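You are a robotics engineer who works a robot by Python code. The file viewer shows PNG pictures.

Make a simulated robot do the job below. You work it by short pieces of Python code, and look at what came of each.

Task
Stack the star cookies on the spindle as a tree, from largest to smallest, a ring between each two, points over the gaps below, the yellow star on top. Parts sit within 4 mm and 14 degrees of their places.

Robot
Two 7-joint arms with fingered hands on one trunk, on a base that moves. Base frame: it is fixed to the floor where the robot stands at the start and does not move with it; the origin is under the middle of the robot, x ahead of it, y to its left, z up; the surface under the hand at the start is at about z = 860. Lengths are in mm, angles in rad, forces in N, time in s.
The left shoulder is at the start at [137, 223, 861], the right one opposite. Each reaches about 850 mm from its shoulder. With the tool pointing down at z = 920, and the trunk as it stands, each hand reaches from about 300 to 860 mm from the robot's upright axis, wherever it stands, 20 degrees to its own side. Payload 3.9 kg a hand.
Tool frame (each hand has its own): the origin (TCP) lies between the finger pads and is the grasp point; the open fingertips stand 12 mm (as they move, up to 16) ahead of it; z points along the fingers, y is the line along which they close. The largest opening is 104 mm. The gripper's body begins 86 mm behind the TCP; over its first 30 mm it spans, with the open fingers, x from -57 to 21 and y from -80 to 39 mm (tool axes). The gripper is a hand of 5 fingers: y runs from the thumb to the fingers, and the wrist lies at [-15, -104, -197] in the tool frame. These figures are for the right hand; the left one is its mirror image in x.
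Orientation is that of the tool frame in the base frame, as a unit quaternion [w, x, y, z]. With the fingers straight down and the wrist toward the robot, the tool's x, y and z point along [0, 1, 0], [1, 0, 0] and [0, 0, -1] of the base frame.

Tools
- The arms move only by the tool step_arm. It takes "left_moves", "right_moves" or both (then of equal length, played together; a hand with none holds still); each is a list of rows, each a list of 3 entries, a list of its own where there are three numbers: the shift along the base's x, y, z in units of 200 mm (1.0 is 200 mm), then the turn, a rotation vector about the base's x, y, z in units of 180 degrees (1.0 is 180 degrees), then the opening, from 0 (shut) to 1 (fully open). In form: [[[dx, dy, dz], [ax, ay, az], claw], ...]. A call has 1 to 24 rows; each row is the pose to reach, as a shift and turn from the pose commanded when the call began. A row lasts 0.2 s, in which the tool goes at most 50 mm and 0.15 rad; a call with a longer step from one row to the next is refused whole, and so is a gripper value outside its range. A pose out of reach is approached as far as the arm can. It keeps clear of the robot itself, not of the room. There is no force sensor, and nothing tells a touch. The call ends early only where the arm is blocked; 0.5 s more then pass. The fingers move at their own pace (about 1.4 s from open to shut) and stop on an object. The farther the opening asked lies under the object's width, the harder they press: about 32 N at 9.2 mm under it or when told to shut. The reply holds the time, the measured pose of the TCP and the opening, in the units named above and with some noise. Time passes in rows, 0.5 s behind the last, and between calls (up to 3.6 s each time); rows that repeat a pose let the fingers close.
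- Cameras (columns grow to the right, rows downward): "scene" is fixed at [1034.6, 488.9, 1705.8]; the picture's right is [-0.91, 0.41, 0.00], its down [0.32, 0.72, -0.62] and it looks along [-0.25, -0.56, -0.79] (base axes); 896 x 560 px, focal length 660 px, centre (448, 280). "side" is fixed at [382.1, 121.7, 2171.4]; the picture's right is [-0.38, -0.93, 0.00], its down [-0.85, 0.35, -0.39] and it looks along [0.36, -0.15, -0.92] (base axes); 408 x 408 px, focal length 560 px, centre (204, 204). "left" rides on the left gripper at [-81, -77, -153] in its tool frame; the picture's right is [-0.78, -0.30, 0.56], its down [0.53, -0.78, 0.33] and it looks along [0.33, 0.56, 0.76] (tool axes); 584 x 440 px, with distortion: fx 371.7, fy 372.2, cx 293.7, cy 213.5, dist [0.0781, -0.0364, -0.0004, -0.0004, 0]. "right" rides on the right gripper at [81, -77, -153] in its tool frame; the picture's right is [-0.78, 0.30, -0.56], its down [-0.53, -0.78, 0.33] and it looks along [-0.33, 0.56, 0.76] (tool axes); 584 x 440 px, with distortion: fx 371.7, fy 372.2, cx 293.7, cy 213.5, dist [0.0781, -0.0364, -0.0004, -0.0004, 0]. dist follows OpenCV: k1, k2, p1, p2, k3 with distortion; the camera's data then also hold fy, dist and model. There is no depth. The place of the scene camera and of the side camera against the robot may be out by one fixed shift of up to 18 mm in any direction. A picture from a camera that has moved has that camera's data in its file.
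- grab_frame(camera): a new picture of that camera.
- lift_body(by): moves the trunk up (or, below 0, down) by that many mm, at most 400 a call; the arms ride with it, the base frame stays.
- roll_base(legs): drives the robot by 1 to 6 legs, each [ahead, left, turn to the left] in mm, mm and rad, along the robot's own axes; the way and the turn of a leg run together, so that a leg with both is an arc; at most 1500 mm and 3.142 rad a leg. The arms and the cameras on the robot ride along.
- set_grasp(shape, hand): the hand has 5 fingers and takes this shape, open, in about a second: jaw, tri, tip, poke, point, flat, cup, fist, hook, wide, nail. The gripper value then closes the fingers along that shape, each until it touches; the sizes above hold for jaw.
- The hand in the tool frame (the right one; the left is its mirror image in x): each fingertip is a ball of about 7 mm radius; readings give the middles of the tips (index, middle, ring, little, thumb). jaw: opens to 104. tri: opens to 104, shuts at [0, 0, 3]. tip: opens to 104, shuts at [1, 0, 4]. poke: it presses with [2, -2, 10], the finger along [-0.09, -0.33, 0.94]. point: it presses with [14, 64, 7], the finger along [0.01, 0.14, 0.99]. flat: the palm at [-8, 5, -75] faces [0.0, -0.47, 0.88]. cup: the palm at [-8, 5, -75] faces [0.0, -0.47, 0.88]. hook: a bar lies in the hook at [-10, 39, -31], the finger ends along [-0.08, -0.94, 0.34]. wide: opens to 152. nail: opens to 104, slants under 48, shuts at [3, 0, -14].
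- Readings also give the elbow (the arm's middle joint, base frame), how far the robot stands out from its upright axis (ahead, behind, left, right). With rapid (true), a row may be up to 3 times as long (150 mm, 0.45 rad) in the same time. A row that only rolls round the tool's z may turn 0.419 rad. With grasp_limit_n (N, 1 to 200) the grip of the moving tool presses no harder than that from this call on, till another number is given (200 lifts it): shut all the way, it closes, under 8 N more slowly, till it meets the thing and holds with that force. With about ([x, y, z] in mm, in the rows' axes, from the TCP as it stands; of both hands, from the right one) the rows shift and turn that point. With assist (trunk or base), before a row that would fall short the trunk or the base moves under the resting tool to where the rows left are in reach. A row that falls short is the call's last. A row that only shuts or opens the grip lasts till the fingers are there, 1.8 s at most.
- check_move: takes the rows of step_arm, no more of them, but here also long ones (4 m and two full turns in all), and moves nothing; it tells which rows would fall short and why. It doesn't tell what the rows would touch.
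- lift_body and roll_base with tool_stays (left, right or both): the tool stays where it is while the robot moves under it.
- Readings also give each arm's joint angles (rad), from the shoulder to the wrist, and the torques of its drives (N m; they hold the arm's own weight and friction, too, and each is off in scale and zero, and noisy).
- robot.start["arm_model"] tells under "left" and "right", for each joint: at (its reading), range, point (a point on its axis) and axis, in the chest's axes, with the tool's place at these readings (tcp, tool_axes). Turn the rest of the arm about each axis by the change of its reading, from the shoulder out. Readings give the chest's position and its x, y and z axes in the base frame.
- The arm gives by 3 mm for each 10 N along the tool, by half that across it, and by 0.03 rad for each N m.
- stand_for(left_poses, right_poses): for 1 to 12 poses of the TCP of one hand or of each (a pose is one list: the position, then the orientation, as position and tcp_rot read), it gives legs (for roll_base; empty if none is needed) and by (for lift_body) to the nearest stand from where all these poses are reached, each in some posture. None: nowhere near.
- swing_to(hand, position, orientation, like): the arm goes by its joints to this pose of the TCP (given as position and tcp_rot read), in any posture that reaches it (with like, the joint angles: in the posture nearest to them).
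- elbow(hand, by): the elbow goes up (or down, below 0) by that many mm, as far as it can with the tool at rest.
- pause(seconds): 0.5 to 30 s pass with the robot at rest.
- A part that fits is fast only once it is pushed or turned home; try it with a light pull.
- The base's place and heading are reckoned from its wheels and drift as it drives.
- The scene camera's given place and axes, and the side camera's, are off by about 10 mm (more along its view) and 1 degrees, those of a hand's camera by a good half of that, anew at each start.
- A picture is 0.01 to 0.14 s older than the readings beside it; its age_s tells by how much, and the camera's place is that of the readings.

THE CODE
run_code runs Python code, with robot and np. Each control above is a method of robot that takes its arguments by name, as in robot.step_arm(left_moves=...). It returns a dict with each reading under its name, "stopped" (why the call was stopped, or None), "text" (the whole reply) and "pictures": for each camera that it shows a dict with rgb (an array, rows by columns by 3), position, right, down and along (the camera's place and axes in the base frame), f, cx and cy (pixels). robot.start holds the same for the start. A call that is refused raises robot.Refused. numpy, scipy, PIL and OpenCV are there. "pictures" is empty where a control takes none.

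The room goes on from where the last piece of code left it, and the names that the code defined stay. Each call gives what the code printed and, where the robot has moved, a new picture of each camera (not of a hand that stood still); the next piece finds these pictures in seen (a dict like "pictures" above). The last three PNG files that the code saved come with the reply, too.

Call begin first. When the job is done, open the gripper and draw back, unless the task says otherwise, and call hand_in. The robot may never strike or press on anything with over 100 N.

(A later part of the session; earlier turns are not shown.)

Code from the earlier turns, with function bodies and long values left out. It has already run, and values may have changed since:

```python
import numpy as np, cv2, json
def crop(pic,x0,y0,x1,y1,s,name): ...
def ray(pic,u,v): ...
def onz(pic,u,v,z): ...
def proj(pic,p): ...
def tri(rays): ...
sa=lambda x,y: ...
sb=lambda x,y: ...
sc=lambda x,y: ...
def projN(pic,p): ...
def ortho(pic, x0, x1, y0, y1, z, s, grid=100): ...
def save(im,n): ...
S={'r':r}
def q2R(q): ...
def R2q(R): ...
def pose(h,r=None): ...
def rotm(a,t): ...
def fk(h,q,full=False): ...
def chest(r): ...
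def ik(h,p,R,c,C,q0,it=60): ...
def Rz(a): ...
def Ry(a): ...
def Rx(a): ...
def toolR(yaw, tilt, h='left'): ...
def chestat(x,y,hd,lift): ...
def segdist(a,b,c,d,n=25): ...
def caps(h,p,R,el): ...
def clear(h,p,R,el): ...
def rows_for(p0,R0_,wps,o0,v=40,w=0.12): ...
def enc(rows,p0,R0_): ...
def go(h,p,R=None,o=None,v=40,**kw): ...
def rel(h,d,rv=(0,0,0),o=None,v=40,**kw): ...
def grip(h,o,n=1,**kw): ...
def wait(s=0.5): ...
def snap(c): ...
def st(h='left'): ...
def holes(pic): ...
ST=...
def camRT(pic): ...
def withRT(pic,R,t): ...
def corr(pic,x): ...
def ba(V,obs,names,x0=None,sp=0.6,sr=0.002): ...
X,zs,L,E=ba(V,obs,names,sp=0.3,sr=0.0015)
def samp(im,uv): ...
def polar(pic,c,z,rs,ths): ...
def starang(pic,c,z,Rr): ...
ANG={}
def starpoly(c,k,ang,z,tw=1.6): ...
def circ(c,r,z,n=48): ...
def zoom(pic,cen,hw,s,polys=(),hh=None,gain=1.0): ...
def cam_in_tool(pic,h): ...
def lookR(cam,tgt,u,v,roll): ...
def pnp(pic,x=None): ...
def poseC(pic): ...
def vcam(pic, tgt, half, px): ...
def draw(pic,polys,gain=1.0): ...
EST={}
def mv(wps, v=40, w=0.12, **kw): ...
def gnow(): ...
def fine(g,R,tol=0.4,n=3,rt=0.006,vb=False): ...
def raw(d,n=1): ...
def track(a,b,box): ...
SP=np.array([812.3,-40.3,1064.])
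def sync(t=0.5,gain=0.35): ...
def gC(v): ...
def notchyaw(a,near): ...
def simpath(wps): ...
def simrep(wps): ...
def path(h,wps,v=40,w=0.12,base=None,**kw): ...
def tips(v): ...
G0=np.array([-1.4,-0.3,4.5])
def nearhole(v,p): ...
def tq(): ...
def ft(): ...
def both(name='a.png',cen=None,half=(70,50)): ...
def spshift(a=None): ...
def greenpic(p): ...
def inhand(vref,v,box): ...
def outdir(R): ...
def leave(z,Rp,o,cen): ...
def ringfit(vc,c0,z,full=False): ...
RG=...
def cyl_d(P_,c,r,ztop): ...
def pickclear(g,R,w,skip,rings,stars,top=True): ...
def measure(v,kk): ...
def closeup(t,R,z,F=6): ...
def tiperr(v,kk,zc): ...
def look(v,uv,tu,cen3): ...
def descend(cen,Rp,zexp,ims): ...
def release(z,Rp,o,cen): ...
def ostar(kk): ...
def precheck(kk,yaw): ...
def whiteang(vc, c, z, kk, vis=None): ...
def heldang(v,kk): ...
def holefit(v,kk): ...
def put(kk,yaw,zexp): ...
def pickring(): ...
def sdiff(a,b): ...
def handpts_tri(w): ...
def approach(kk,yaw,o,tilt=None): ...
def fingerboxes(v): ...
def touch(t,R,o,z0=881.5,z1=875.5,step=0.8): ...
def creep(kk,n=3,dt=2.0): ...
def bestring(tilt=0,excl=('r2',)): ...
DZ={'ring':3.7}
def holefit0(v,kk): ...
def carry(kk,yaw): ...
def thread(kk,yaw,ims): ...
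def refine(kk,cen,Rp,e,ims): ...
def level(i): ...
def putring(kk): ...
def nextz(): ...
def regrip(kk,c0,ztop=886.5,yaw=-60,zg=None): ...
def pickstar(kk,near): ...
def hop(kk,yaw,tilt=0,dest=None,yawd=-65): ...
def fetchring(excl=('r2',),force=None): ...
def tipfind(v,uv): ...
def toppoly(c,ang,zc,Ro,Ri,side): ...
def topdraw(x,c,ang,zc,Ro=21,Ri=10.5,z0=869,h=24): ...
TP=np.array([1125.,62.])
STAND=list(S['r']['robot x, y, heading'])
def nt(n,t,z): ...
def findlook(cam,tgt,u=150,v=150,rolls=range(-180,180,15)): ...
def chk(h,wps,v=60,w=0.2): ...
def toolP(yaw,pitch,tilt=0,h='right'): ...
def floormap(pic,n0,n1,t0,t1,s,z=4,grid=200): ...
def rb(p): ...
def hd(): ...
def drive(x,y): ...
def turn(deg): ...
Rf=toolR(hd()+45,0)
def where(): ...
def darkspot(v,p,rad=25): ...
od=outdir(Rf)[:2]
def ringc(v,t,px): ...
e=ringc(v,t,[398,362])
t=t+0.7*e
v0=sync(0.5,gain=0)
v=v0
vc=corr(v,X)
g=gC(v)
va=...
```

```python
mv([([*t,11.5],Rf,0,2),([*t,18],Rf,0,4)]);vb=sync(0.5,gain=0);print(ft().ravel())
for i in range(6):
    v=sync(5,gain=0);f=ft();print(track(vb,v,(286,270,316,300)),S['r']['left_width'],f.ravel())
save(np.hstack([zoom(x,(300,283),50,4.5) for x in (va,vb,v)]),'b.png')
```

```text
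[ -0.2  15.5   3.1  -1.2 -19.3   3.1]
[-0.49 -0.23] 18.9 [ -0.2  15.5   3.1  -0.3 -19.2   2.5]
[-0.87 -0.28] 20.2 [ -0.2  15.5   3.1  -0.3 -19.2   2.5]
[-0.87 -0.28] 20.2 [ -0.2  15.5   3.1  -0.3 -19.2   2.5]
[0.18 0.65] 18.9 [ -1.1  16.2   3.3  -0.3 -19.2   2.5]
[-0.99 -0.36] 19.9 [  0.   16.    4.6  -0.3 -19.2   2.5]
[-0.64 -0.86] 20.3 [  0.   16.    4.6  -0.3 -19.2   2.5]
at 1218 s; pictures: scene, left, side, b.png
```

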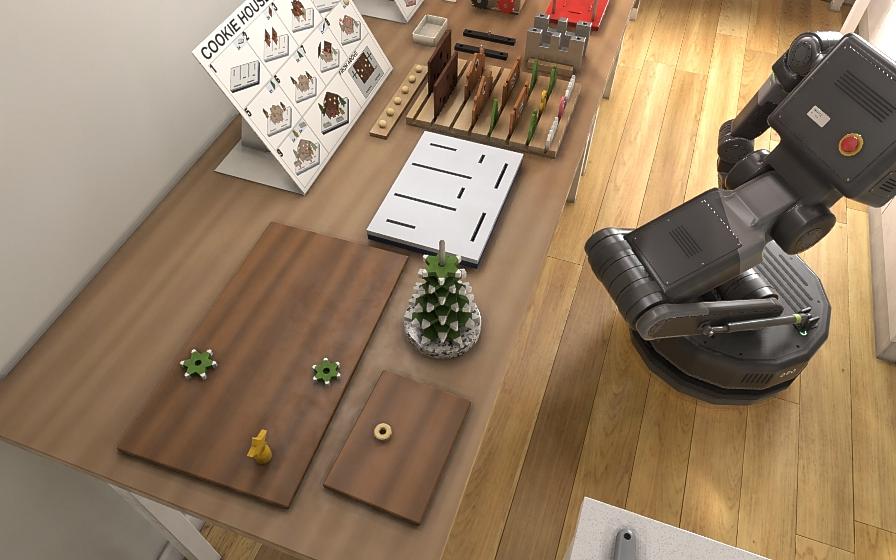

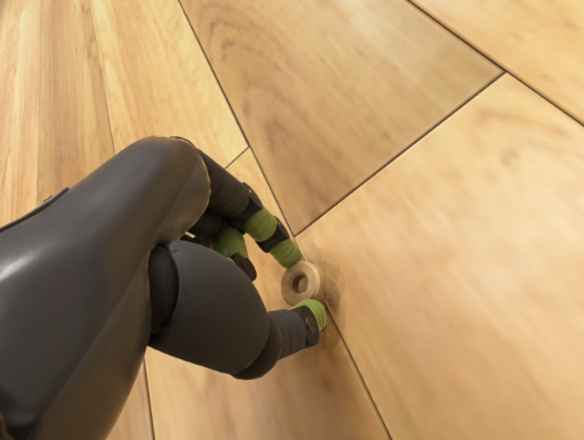

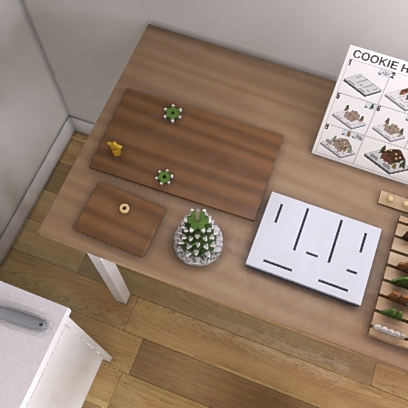

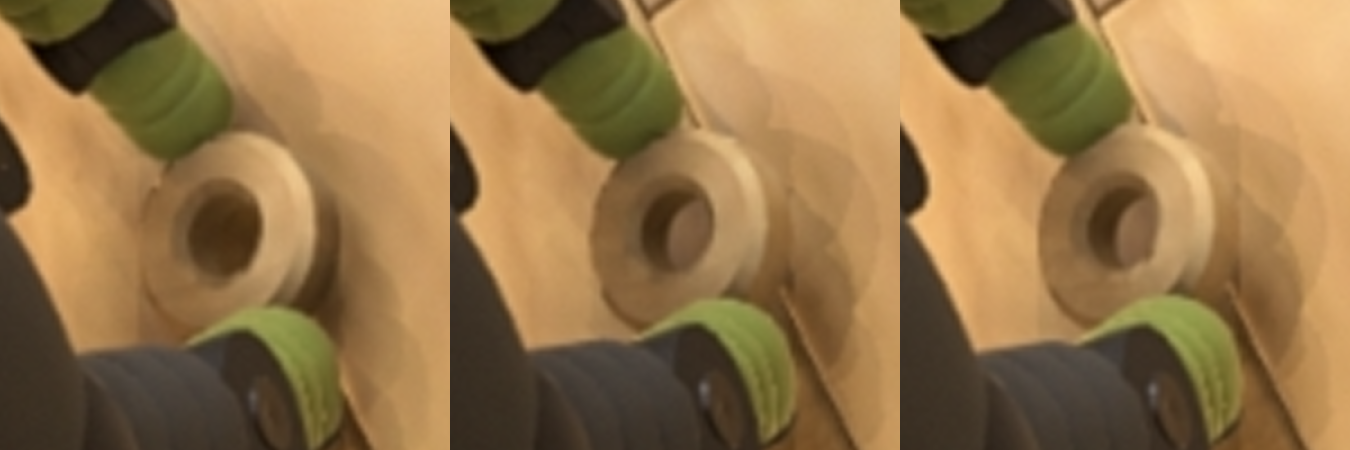

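```python
vHold=v
where();r=S['r'];print({k:r[k] for k in r if k not in('pictures','text')})
print(r['text'][:1500])
```

```text
  right_position -568 -91 1044.3;  right_elbow -294 94 966.9;  left_position 39 -714 22.6;  left_elbow 145 -570 507.9;  chest position -64 -343 845.7;[0.0, 391.0] [390.0, 467.0, 409.0, 563.0] [ 0.35  0.28 -0.58  0.65 -1.18 -0.56  2.52]
{'stopped': None, 'time_s': 1218.3, 'left_position': [-477.4, -532.0, 22.6], 'left_tcp_rot': [0.0, 0.91, -0.415, 0.0], 'left_width': 20.3, 'left_shape': 'tip', 'left_fingertips': [[0.0, 16.0, 4.6], [7.8, -3.1, -52.2], [25.1, -6.1, -60.2], [36.0, -8.1, -64.8], [-0.3, -19.2, 2.5]], 'left_joint angles': [0.354, 0.281, -0.585, 0.648, -1.183, -0.555, 2.519], 'left_joint torques': [-0.27, 2.83, 2.64, 3.36, -0.1, -0.19, -0.09], 'left_elbow': [-300.8, -505.3, 507.9], 'right_position': [-466.0, 337.4, 1044.3], 'right_tcp_rot': [-0.067, -0.387, 0.906, 0.158], 'right_width': 0.2, 'right_shape': 'fist', 'right_fingertips': [[6.1, -5.5, -56.8], [-9.2, -6.1, -57.0], [-25.3, -10.5, -61.6], [-37.2, -8.8, -67.2], [18.4, 18.0, -19.7]], 'right_joint angles': [1.44, 2.236, 0.087, 1.799, -1.447, 1.662, -2.499], 'right_joint torques': [-1.71, 7.69, 3.52, -3.31, -0.69, -0.6, -0.1], 'right_elbow': [-141.4, 274.0, 966.9], 'trunk travel left (down, up)': [0.0, 391.0], 'robot x, y, heading': [-165.9, -200.3, 3.069], 'stands out': [390.0, 467.0, 409.0, 563.0], 'chest position': [-288.3, -197.2, 845.7], 'chest axes': [[-0.8572, 0.0608, -0.5114], [-0.0713, -0.9975, 0.0009], [-0.5101, 0.0372, 0.8593]]}
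time_s: 1218.3
left_position: [-477.4, -532.0, 22.6]
left_tcp_rot: [0.0, 0.91, -0.415, 0.0]
left_width: 20.3
left_shape: tip
left_fingertips: [[0.0, 16.0, 4.6], [7.8, -3.1, -52.2], [25.1, -6.1, -60.2], [36.0, -8.1, -64.8], [-0.3, -19.2, 2.5]]
left_joint angles: [0.354, 0.281, -0.585, 0.648, -1.183, -0.555, 2.519]
left_joint torques: [-0.27, 2.83, 2.64, 3.36, -0.1, -0.19, -0.09]
left_elbow: [-300.8, -505.3, 507.9]
right_position: [-466.0, 337.4, 1044.3]
right_tcp_rot: [-0.067, -0.387, 0.906, 0.158]
right_width: 0.2
right_shape: fist
right_fingertips: [[6.1, -5.5, -56.8], [-9.2, -6.1, -57.0], [-25.3, -10.5, -61.6], [-37.2, -8.8, -67.2], [18.4, 18.0, -19.7]]
right_joint angles: [1.44, 2.236, 0.087, 1.799, -1.447, 1.662, -2.499]
right_joint torques: [-1.71, 7.69, 3.52, -3.31, -0.69, -0.6, -0.1]
right_elbow: [-141.4, 274.0, 966.9]
trunk travel left (down, up): [0.0, 391.0]
robot x, y, heading: [-165.9, -200.3, 3.069]
stands out: [390.0, 467.0, 409.0, 563.0]
chest position: [-288.3, -197.2, 845.7]
chest axes: [[-0.8572, 0.0608, -0.5114], [-0.0713, -0.9975, 0.0009], [-0.5101, 0.0372, 0.8593]]
at 1218 s; pictures: none, as the robot has not moved
```

```python
def held():
    v=sync(0.5,gain=0);f=ft();d=track(vHold,v,(290,272,312,298));print('  held',d,round(f[0,1]-f[1,1],1))
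    if abs(f[0,1]-f[1,1]-35)>3: raise RuntimeError('grip changed')
    return v
g=gnow();g2=rb([350,330,330])
print(g,g2,chk('left',[(g2-Rf@G0,Rf,0)]))
mv([([*t,60],Rf,0,12),(g2,Rf,0,25)]);v=held();where()
save(np.hstack([zoom(x,(300,283),50,4.5) for x in (vHold,v)]),'b.png')
```

```text
[-478.16 -532.74   18.  ] [-538.91 -504.05  330.  ] every row is in reach
  held [-1.37 -1.11] 35.2
  right_position -568 -92 1043.3;  right_elbow -294 94 966.9;  left_position -22 -737 332.2;  left_elbow 292 -614 612.9;  chest position -66 -342 845.3;[0.0, 391.0] [390.0, 467.0, 517.0, 563.0] [-0.07  0.74 -0.35  2.22 -0.32 -1.33  1.61]
at 1222 s; pictures: scene, left, side, b.png
```

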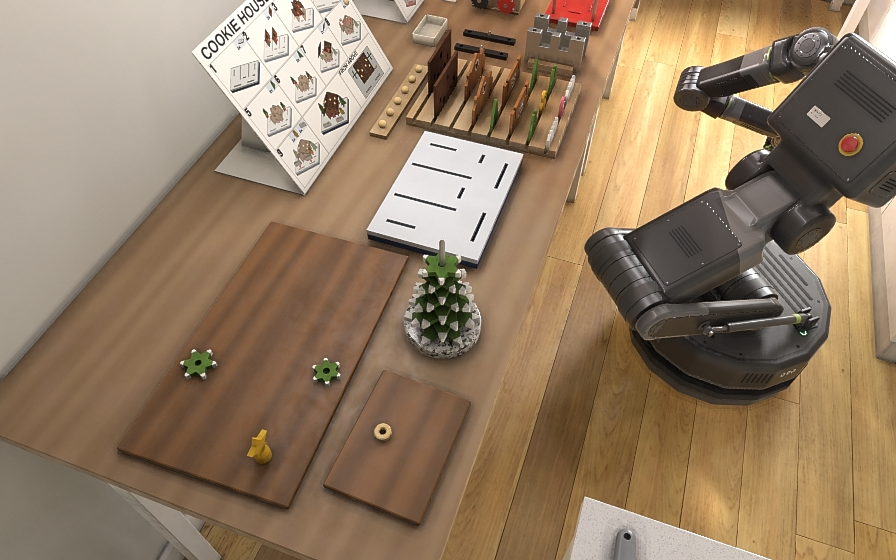

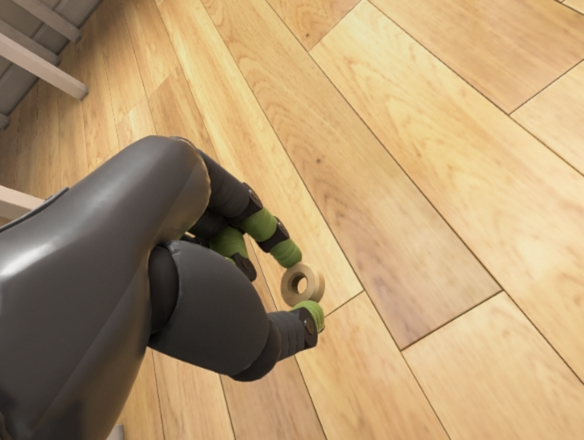

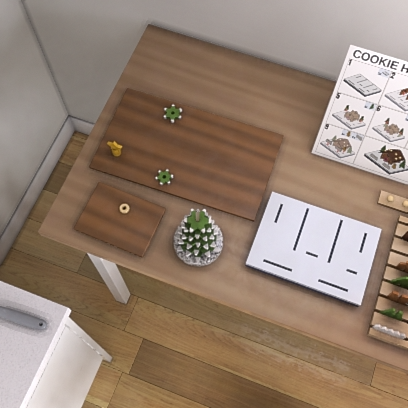

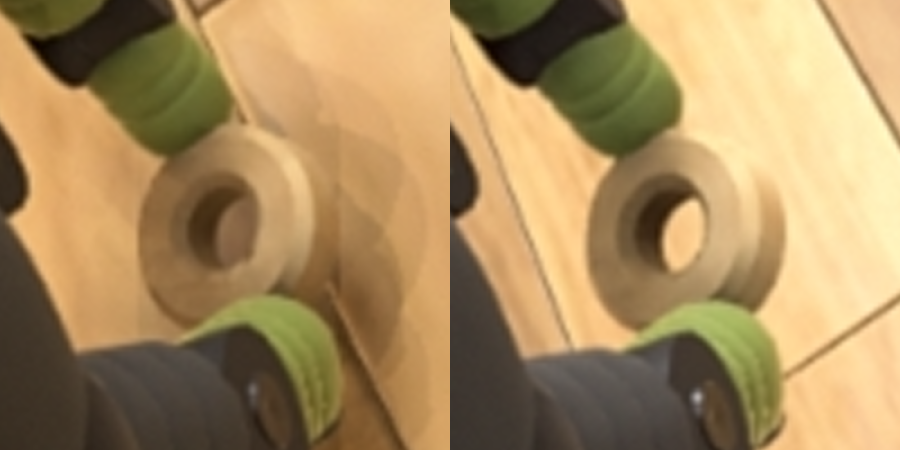

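```python
r=robot.lift_body(by=272);S['r']=r;print(r['stopped'],r['text'][:200]);EST['left']=poseC(snap('left'));v=held();where()
print(S['r']['chest axes'])
save(np.hstack([zoom(x,(300,283),50,4.5) for x in (vHold,v)]),'b.png')
```

```text
None time_s: 1226.2
left_position: [-539.0, -503.5, 605.6]
left_tcp_rot: [0.001, 0.909, -0.417, -0.001]
left_width: 21.4
left_shape: tip
left_fingertips: [[0.0, 16.0, 4.6], [7.8, -3.1, -52.2], [25.1, -6.1,
  held [-0.9  -0.71] 33.6
  right_position -567 -89 1315.9;  right_elbow -248 145 1325.7;  left_position -25 -737 606.1;  left_elbow 243 -459 839.8;  chest position 37 -252 1158.8;[-272.0, 119.0] [388.0, 384.0, 384.0, 566.0] [-0.21  0.2  -0.05  1.78 -0.36 -1.12  1.02]
[[-0.9962, 0.0711, -0.0509], [-0.0713, -0.9975, 0.0011], [-0.0507, 0.0047, 0.9987]]
at 1227 s; pictures: scene, right, left, side, b.png
```

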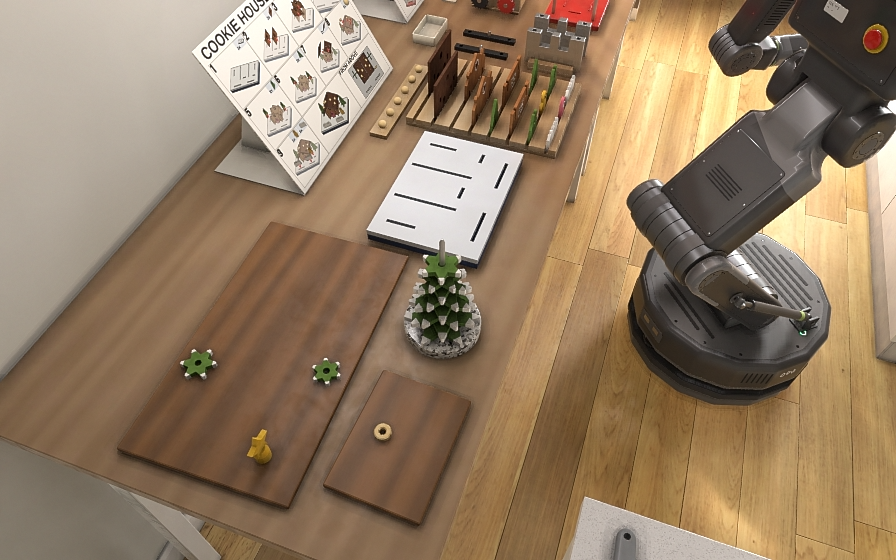

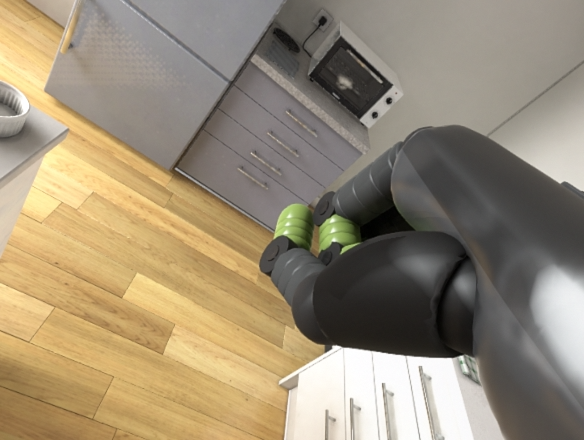

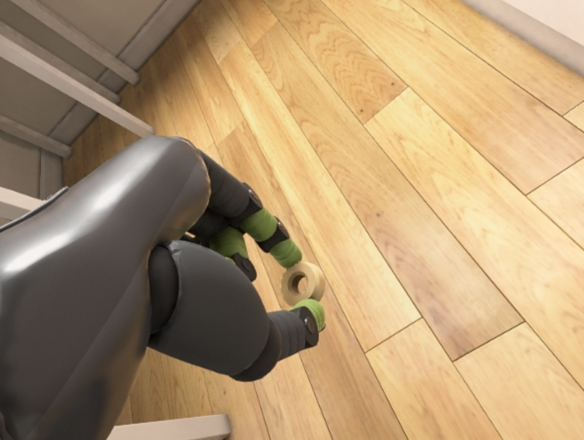

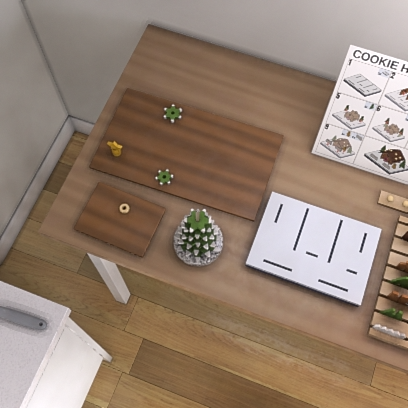

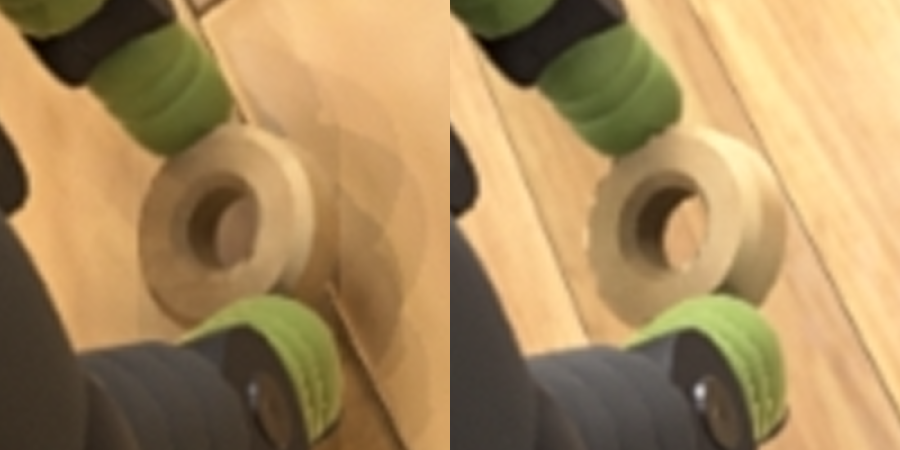

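```python
print(hd())
for (a,b,z,yw,pt) in [(500,330,1180,0,0),(480,330,1180,0,20),(480,300,1220,0,35),(500,330,1180,-15,0),(450,380,1180,10,0),(460,250,1250,0,45)]:
    Rc=toolP(hd()+yw,pt,0,'left');g1=rb([480,380,850]);g2=rb([a,b,z]);R1=toolR(hd()+20,0)
    print((a,b,z,yw,pt),chk('left',[(g1-R1@G0,R1,0),(g2-Rc@G0,Rc,0)]))
```

```text
175.84074732564966
(500, 330, 1180, 0, 0) every row is in reach
(480, 330, 1180, 0, 20) every row is in reach
(480, 300, 1220, 0, 35) every row is in reach
(500, 330, 1180, -15, 0) every row is in reach
(450, 380, 1180, 10, 0) every row is in reach
(460, 250, 1250, 0, 45) every row is in reach
at 1227 s; pictures: scene, side
```

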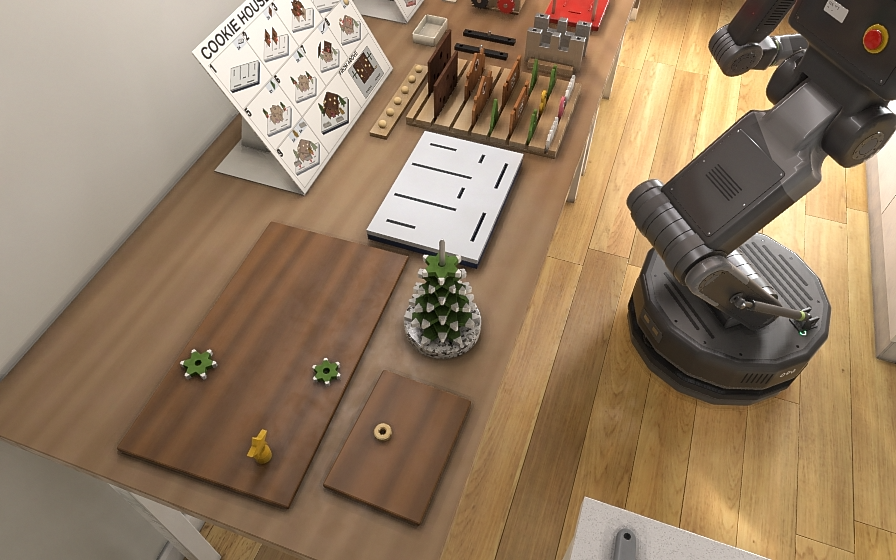

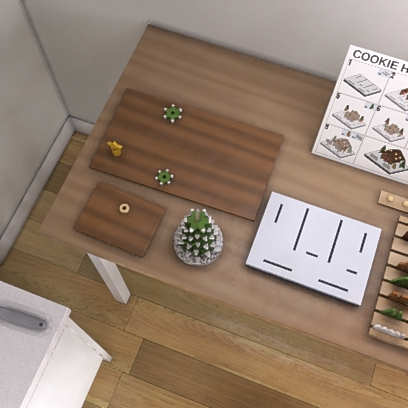

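```python
Rc=toolR(hd()-10,0);g1=rb([480,380,850]);g2=rb([500,330,1180]);R1=toolR(hd()+20,0)
mv([(g1,R1,0,25)],w=0.08);held();where()
mv([(g2,Rc,0,25)],w=0.08);v=held();where()
save(np.hstack([zoom(x,(300,283),50,4.5) for x in (vHold,v)]),'b.png')
```

```text
held [19.05  8.27] 33.6
  right_position -567 -90 1317.2;  right_elbow -248 145 1325.7;  left_position -90 -863 856.6;  left_elbow 187 -640 891.1;  chest position 36 -255 1157.0;[-272.0, 119.0] [523.0, 383.0, 459.0, 565.0] [ 0.34  0.53  0.04  1.94  0.32 -1.62  0.43]
  held [19.86  9.06] 34.9
  right_position -566 -91 1316.0;  right_elbow -248 145 1325.7;  left_position -139 -835 1183.8;  left_elbow 145 -777 1142.3;  chest position 37 -255 1156.9;[-272.0, 119.0] [543.0, 383.0, 545.0, 565.0] [ 1.5   0.87 -0.57  1.66  1.21 -1.89  0.36]
at 1235 s; pictures: scene, left, side, b.png
```

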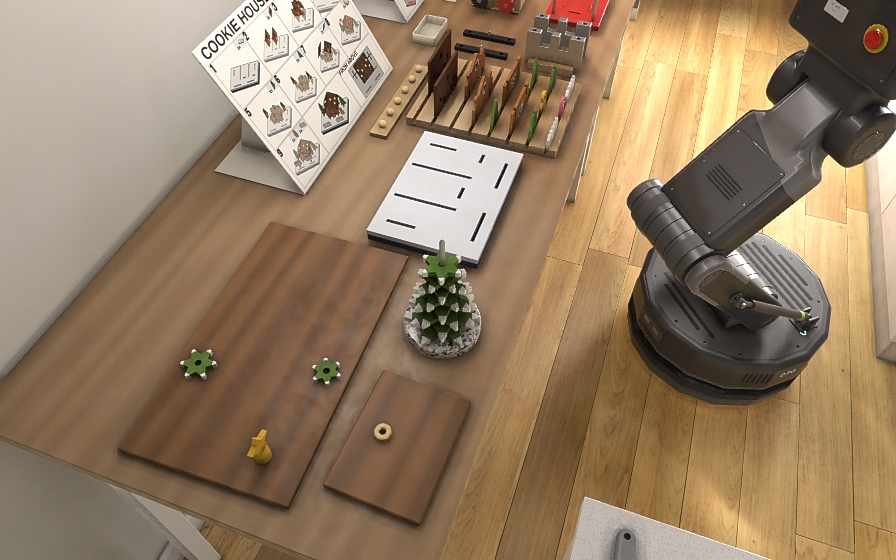

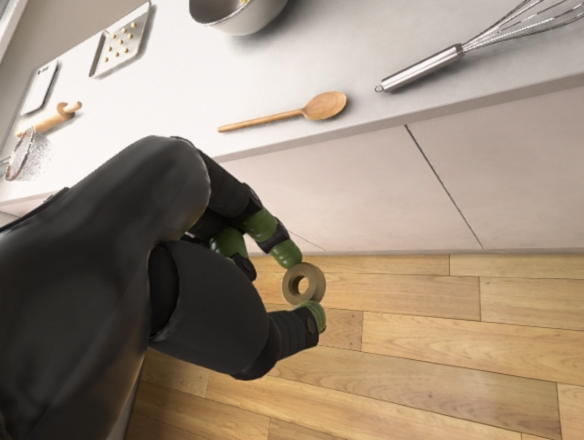

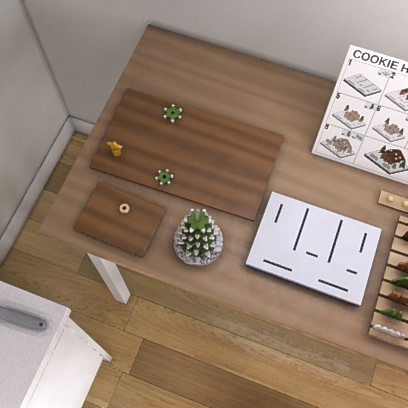

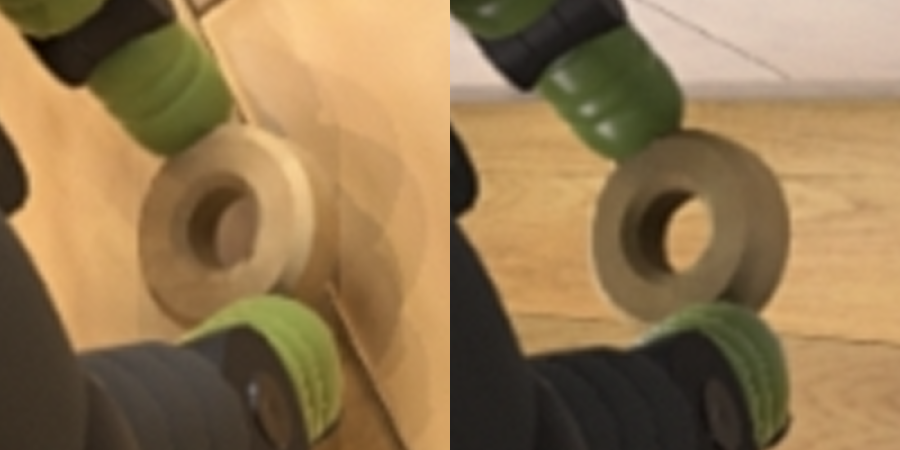

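```python
p=nt(20,60,0);drive(p[0],p[1]);f=ft();print(f[0,1]-f[1,1])
bh=S['r']['robot x, y, heading'][2];turn(np.degrees((STAND[2]-bh)%(2*np.pi)))
EST['left']=poseC(snap('left'));v=held();where()
save(np.hstack([zoom(x,(300,283),50,4.5) for x in (vHold,v)]),'b.png')
```

```text
drive None [56.2, 22.2, 3.069]
34.1
turn None [53.9, 21.5, -0.773]
  held [-0.08 -0.73] 34.1
  right_position 360 -461 1316.0;  right_elbow -37 -434 1324.5;  left_position 514 384 1184.3;  left_elbow 262 522 1143.6;  chest position 5 54 1157.3;[-272.0, 119.0] [544.0, 383.0, 544.0, 564.0] [ 1.5   0.87 -0.57  1.65  1.2  -1.89  0.35]
at 1244 s; pictures: scene, right, left, side, b.png
```

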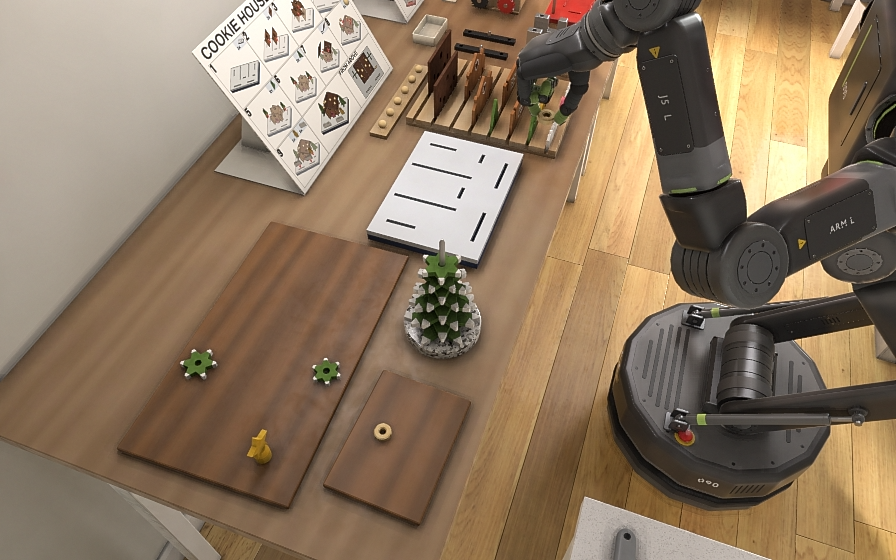

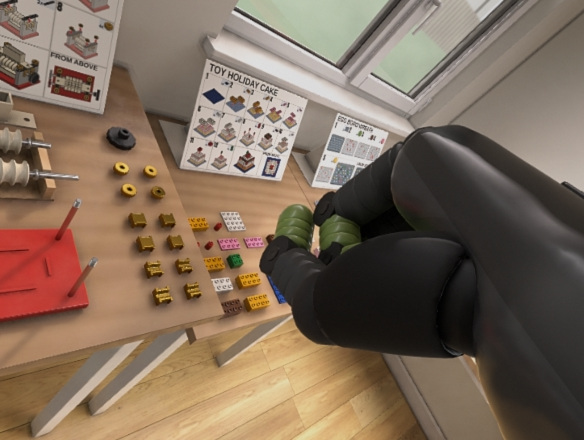

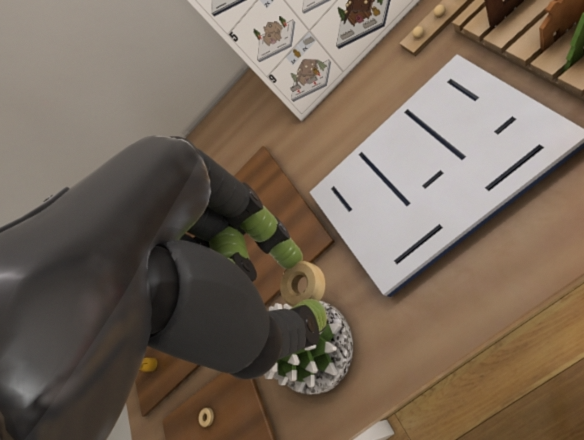

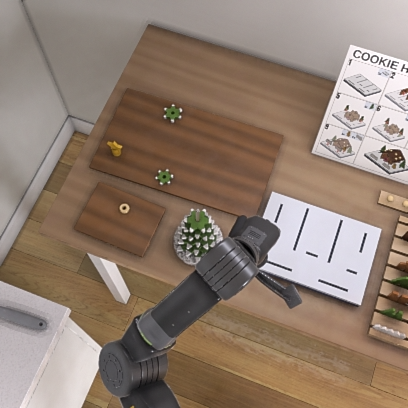

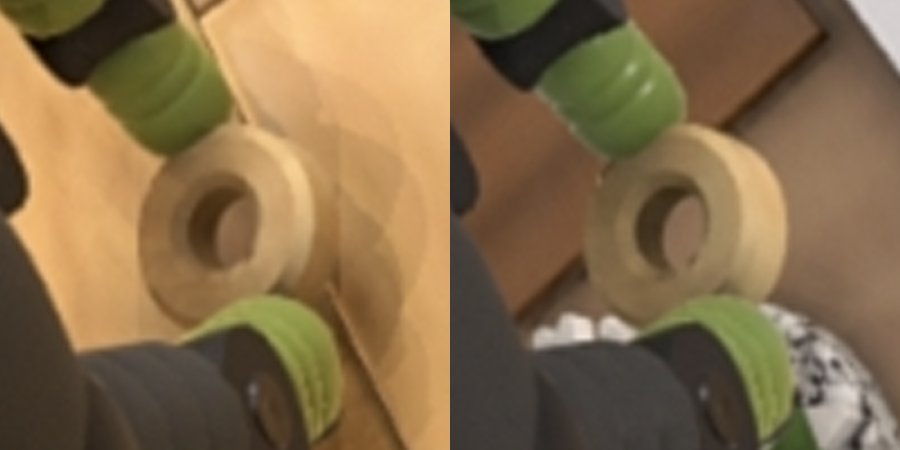

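```python
vc=corr(v,X)
print(onz(vc,206,417,878),RG['r4'],onz(vc,147,365,890),TP, onz(vc,306,346,875),SP)
print(STAND, ST, ANG)
```

```text
[955.25  88.37 878.  ] (np.float64(962.8584755539891), np.float64(96.77386476695536)) [1106.59   51.46  890.  ] [1125.   62.] [809.48 -42.04 875.  ] [ 812.7  -41.1 1064. ]
[403.6, 155.5, -0.822] {'A': [1084.0085796424873, -177.17650693561325], 'B': [996.4923162597013, -278.6469750898102], 'C': [1222.3671937514446, -35.0001371757996], 'D': [1094.5256629271946, -30.733655670880108], 'E': [896.0480807609338, -203.15579564658123], 'F': [984.1844587928805, -99.38896741001871], 'G': [1134.91199911599, 65.18233102971458], 'H': [913.909757619515, -127.33593797909346], 'I': [1172.9049992146713, -115.82477452278866], 'J': [1004.2421127778814, -25.518026621218176]} {'A': np.float64(25.07990020876095), 'B': np.float64(41.38912918222002), 'C': np.float64(33.60417831100371), 'D': np.float64(1.3523115799167338), 'E': np.float64(5.814484502194816), 'F': np.float64(39.97232182108277), 'G': np.float64(47.745051442439014), 'H': np.float64(36.71573643315992), 'I': np.float64(35.19801692072798), 'J': np.float64(15.680659931567314)}
at 1244 s; pictures: none, as the robot has not moved
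```

```python
bh=S['r']['robot x, y, heading'][2];turn(np.degrees(STAND[2]-bh))
drive(STAND[0]-6,STAND[1]-6)
EST['left']=poseC(snap('left'));v=held();where()
save(np.hstack([zoom(x,(300,283),50,4.5) for x in (vHold,v)]),'b.png')
```

```text
turn None [49.8, 27.1, -0.821]
drive None [401.6, 153.1, -0.808]
  held [ 0.57 -0.78] 33.8
  right_position 499 -134 1317.5;  right_elbow 103 -96 1324.0;  left_position 683 703 1183.4;  left_elbow 431 851 1145.2;  chest position 162 391 1158.3;[-272.0, 119.0] [544.0, 383.0, 544.0, 564.0] [ 1.49  0.87 -0.57  1.65  1.2  -1.89  0.35]
at 1248 s; pictures: scene, right, left, side, b.png
```

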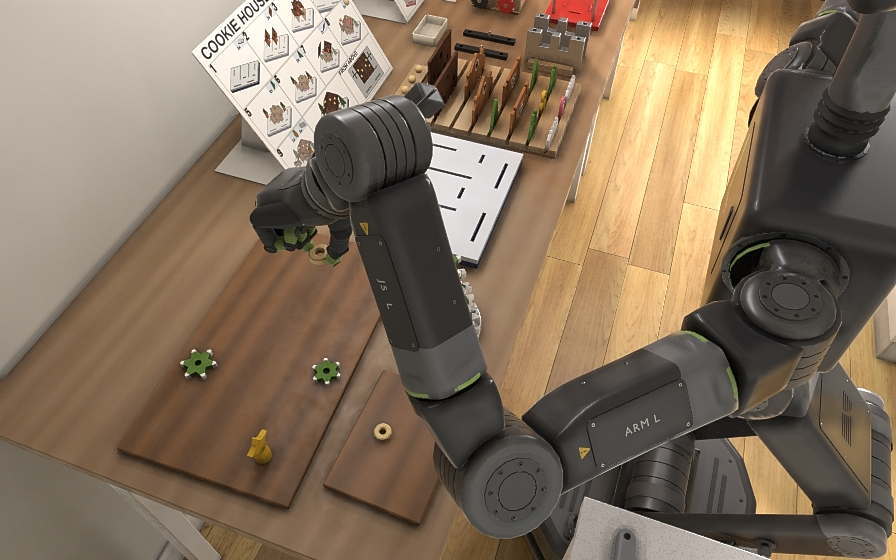

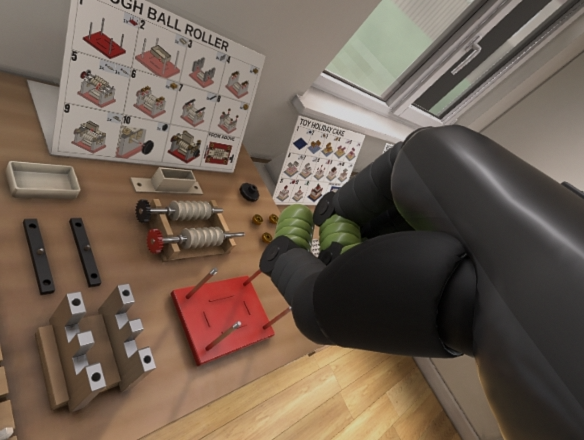

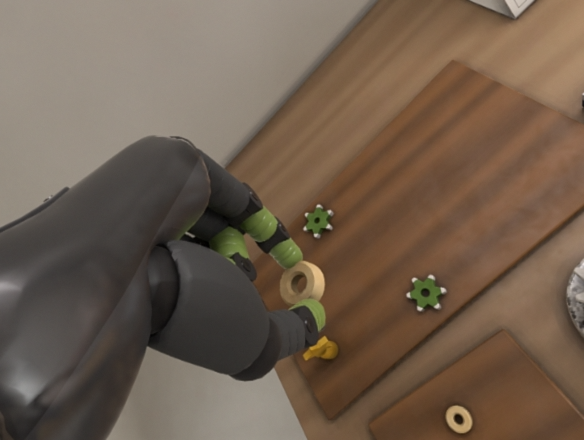

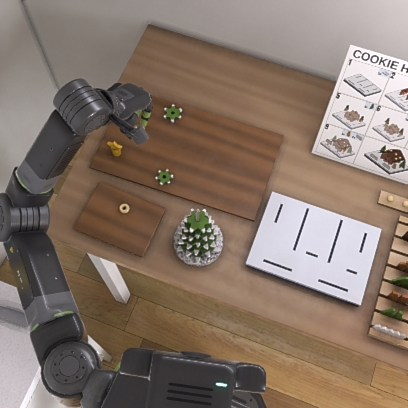

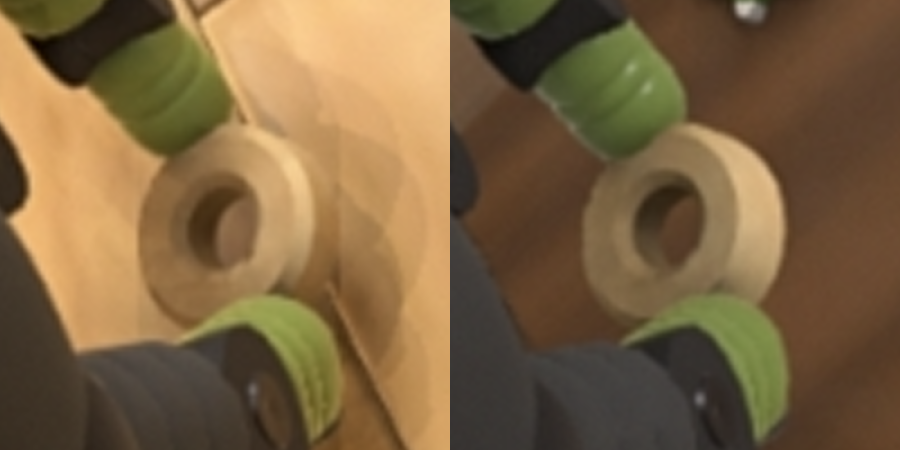

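```python
OLD=dict(I=np.array(ST['I']),J=np.array(ST['J']),r4=np.array(RG['r4']),SP=SP.copy(),TP=np.array(TP))
vc=corr(v,X);M={}
for kk in 'IJ':
    h=nearhole(v,[*ST[kk],zs]);M[kk]=onz(vc,h[0],h[1],zs)[:2];print(kk,M[kk]-OLD[kk])
c0=onz(vc,459,419,877.3)[:2];m,q=ringfit(vc,c0,877.3);print('r4',m-OLD['r4'],q);M['r4']=m
Rd=toolR(-65,0)
mv([([*(m+[25,-10]),1030],Rd,0,20)],w=0.08);v=sync();vc=corr(v,X)
m2,q=ringfit(vc,m,877.3);print('r4',m2-OLD['r4'],q);where()
for kk in 'IJ':
    h=nearhole(v,[*M[kk],zs])
    if h: print(kk,onz(vc,h[0],h[1],zs)[:2]-OLD[kk])
```

```text
I [-3.5  -5.91]
J [-2.45 -4.68]
r4 [-1.86 -3.8 ] 94.13579687115194
r4 [-3.24 -3.5 ] 99.54152647141294
  right_position 498 -135 1317.1;  right_elbow 103 -96 1324.0;  left_position 640 758 1034.7;  left_elbow 299 924 1107.7;  chest position 162 391 1155.6;[-272.0, 119.0] [501.0, 384.0, 609.0, 564.0] [ 0.91  1.31 -0.48  1.9   1.43 -1.36  0.15]
I [-6.08 -5.21]
J [-4.28 -4.02]
at 1251 s; pictures: scene, left, side
```

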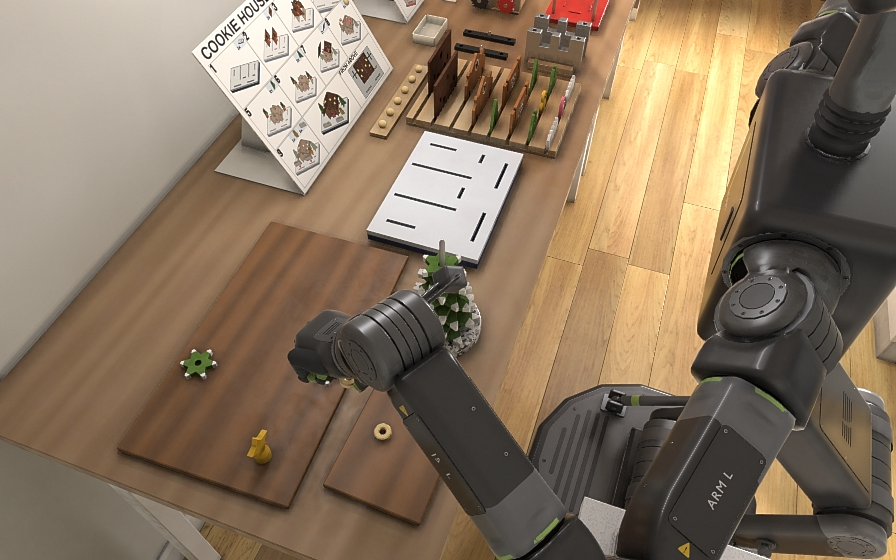

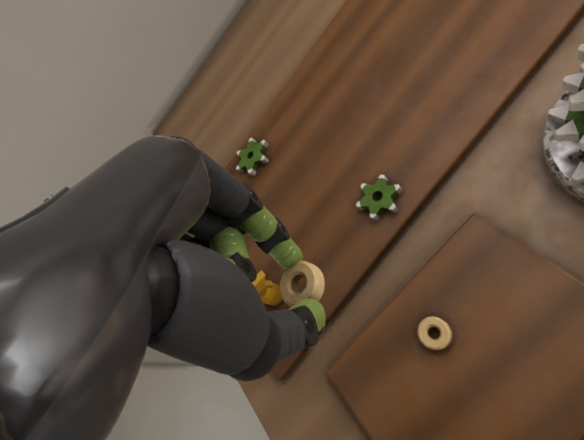

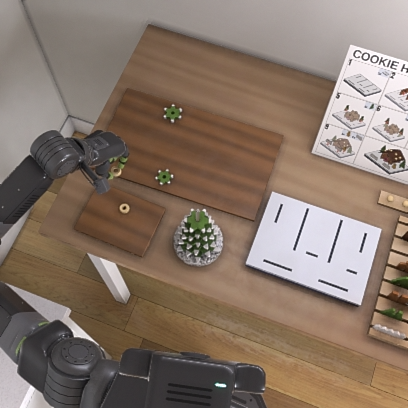

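```python
r=robot.elbow(hand='left',by=90);S['r']=r;print(r['stopped']);where();v=sync(0.5,gain=0.7);f=ft();print(f[0,1]-f[1,1])
RG['r4']=tuple(m2);DZ['ring']=-0.2
mv([([*(m2+[8,0]),935],Rd,0,15)]);v=sync();vc=corr(v,X);m3,q=ringfit(vc,m2,877.3);print(m3-m2,q,holefit(v,'r5'));where()
save(zoom(vc,(320,300),70,5,[(circ(m3,12,877.3),(0,255,0))]),'a.png')
```

```text
None
  right_position 496 -134 1315.4;  right_elbow 96 -100 1327.7;  left_position 639 759 1032.3;  left_elbow 278 934 1190.0;  chest position 161 392 1160.8;[-279.0, 112.0] [501.0, 382.0, 611.0, 566.0] [ 2.2   1.42 -1.99  1.9   1.61 -1.06  0.17]
34.5
[1.77 0.12] 97.37769407590113 (array([ 1.18, -0.89]), np.float64(0.6370198721696895), array([298.32, 281.78]))
  right_position 496 -135 1315.9;  right_elbow 99 -99 1329.1;  left_position 619 752 942.6;  left_elbow 259 939 1172.7;  chest position 159 393 1164.7;[-279.0, 112.0] [481.0, 380.0, 615.0, 566.0] [ 2.02  1.49 -2.07  2.01  1.4  -0.83  0.26]
at 1257 s; pictures: scene, left, side, a.png
```

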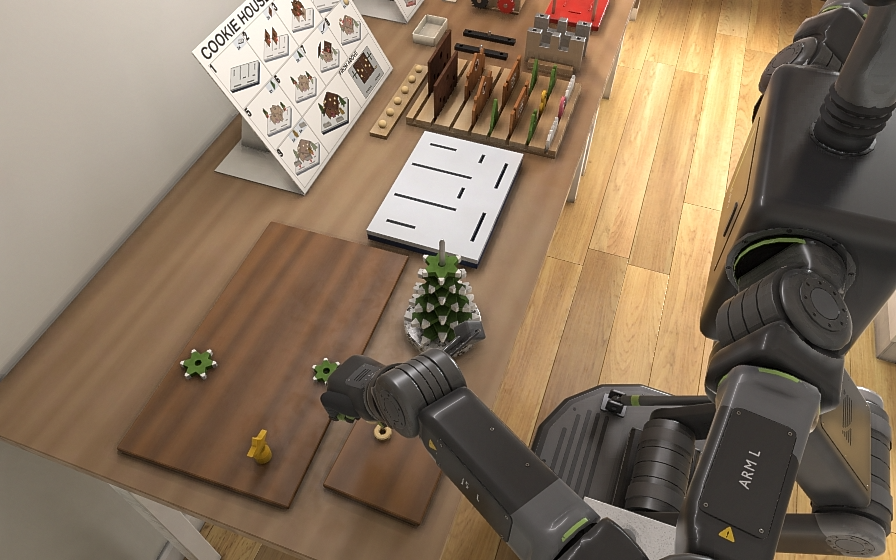

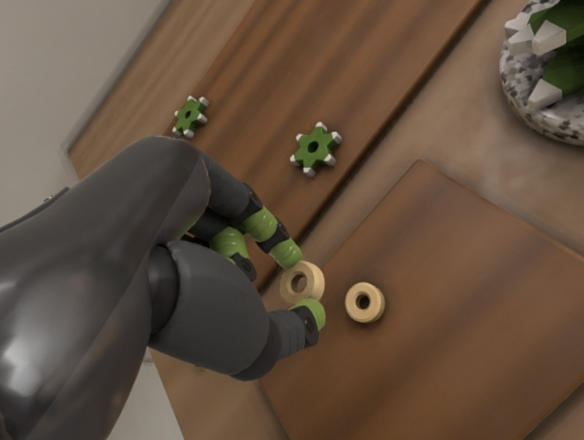

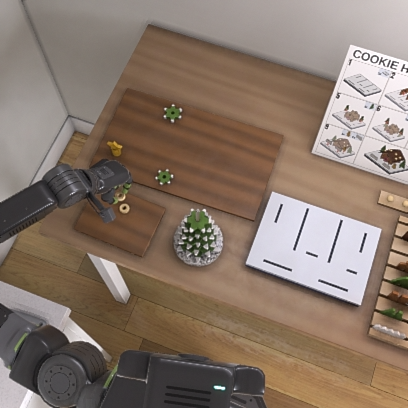

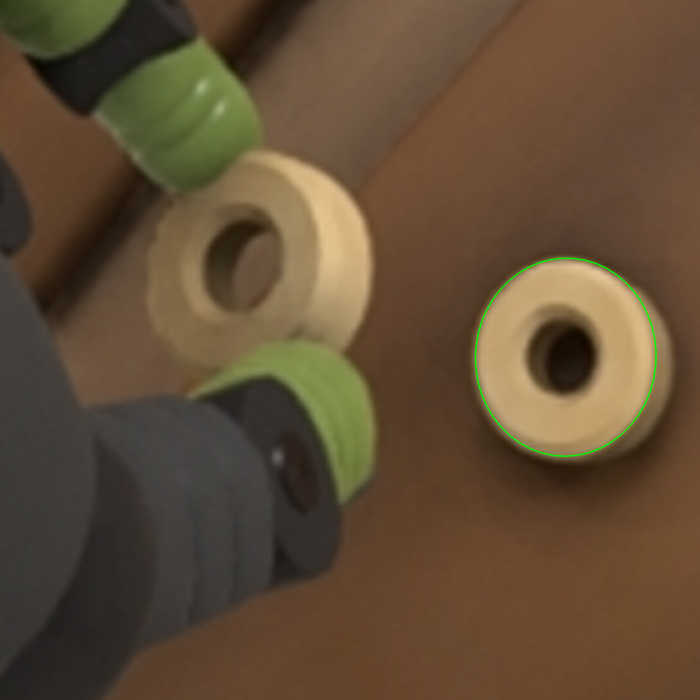

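```python
off=holefit(v,'r5')[0]
t1=gnow()[:2]+m3-gC(v)[:2]-off
mv([([*t1,908],Rd,0,8)]);v=sync();vc=corr(v,X);m4,q=ringfit(vc,m3,877.3);off2,q2,_=holefit(v,'r5');print(m4-m3,q,off2,q2)
v908=v
t2=gnow()[:2]+m4-gC(v)[:2]-off2 if q>70 else t1
print(t1,t2)
d=(t1+t2)/2
mv([([*d,892],Rd,0,4)]);v=sync(0.5,gain=0);print(gC(v))
save(np.hstack([zoom(x,(305,290),50,4.5) for x in (v908,v)]),'a.png')
```

```text
[-1.08 -0.81] 58.404685956693406 [ 1.16 -0.71] 0.728174111283917
[959.3   94.07] [959.3   94.07]
[961.18  93.93 892.43]
at 1261 s; pictures: scene, left, side, a.png
```

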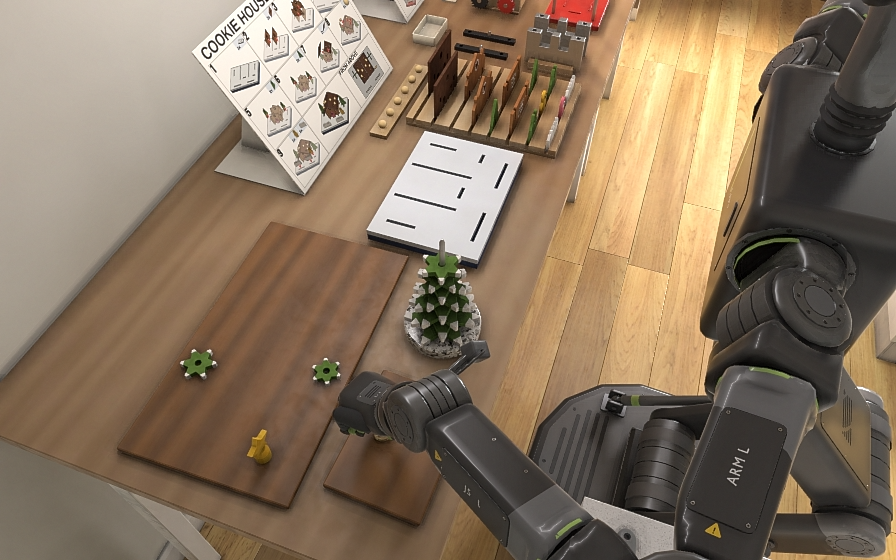

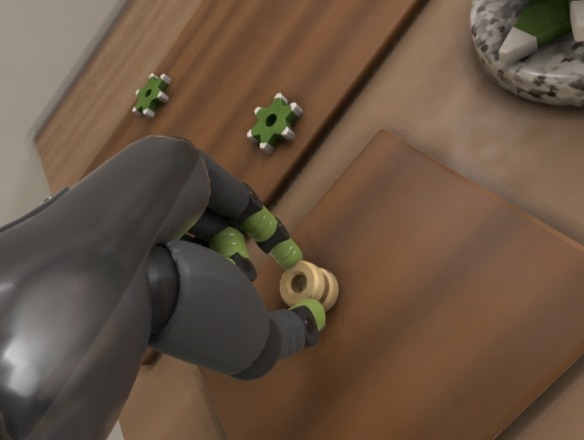

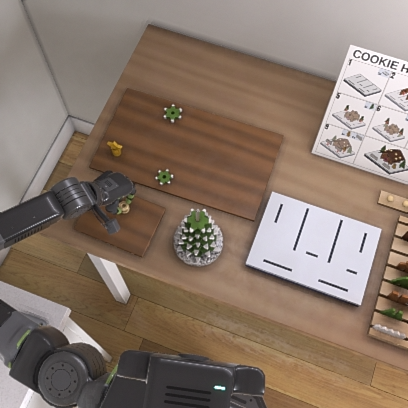

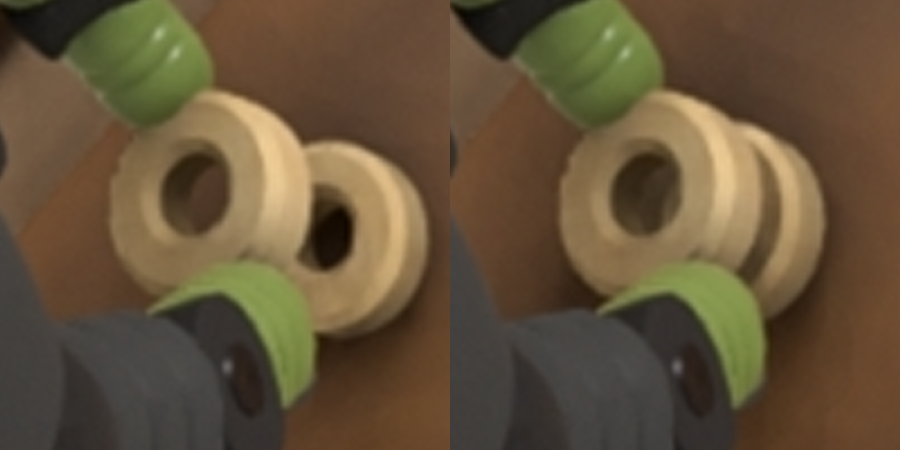

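```python
d=d+np.array([-0.7,-0.3])
mv([([*d,887],Rd,0,2)]);va=sync(0.5,gain=0);grip('left',0.38);vb=sync(gain=0)
m5,q=ringfit(corr(vb,X),m3,886.5);print(m5,q,m3,gC(vb))
save(np.hstack([zoom(x,(305,290),50,4.5) for x in (va,vb)]),'a.png')
```

```text
[960.93  93.62] 66.98645608388306 [961.39  93.39] [960.32  94.26 888.67]
at 1264 s; pictures: scene, left, side, a.png
```

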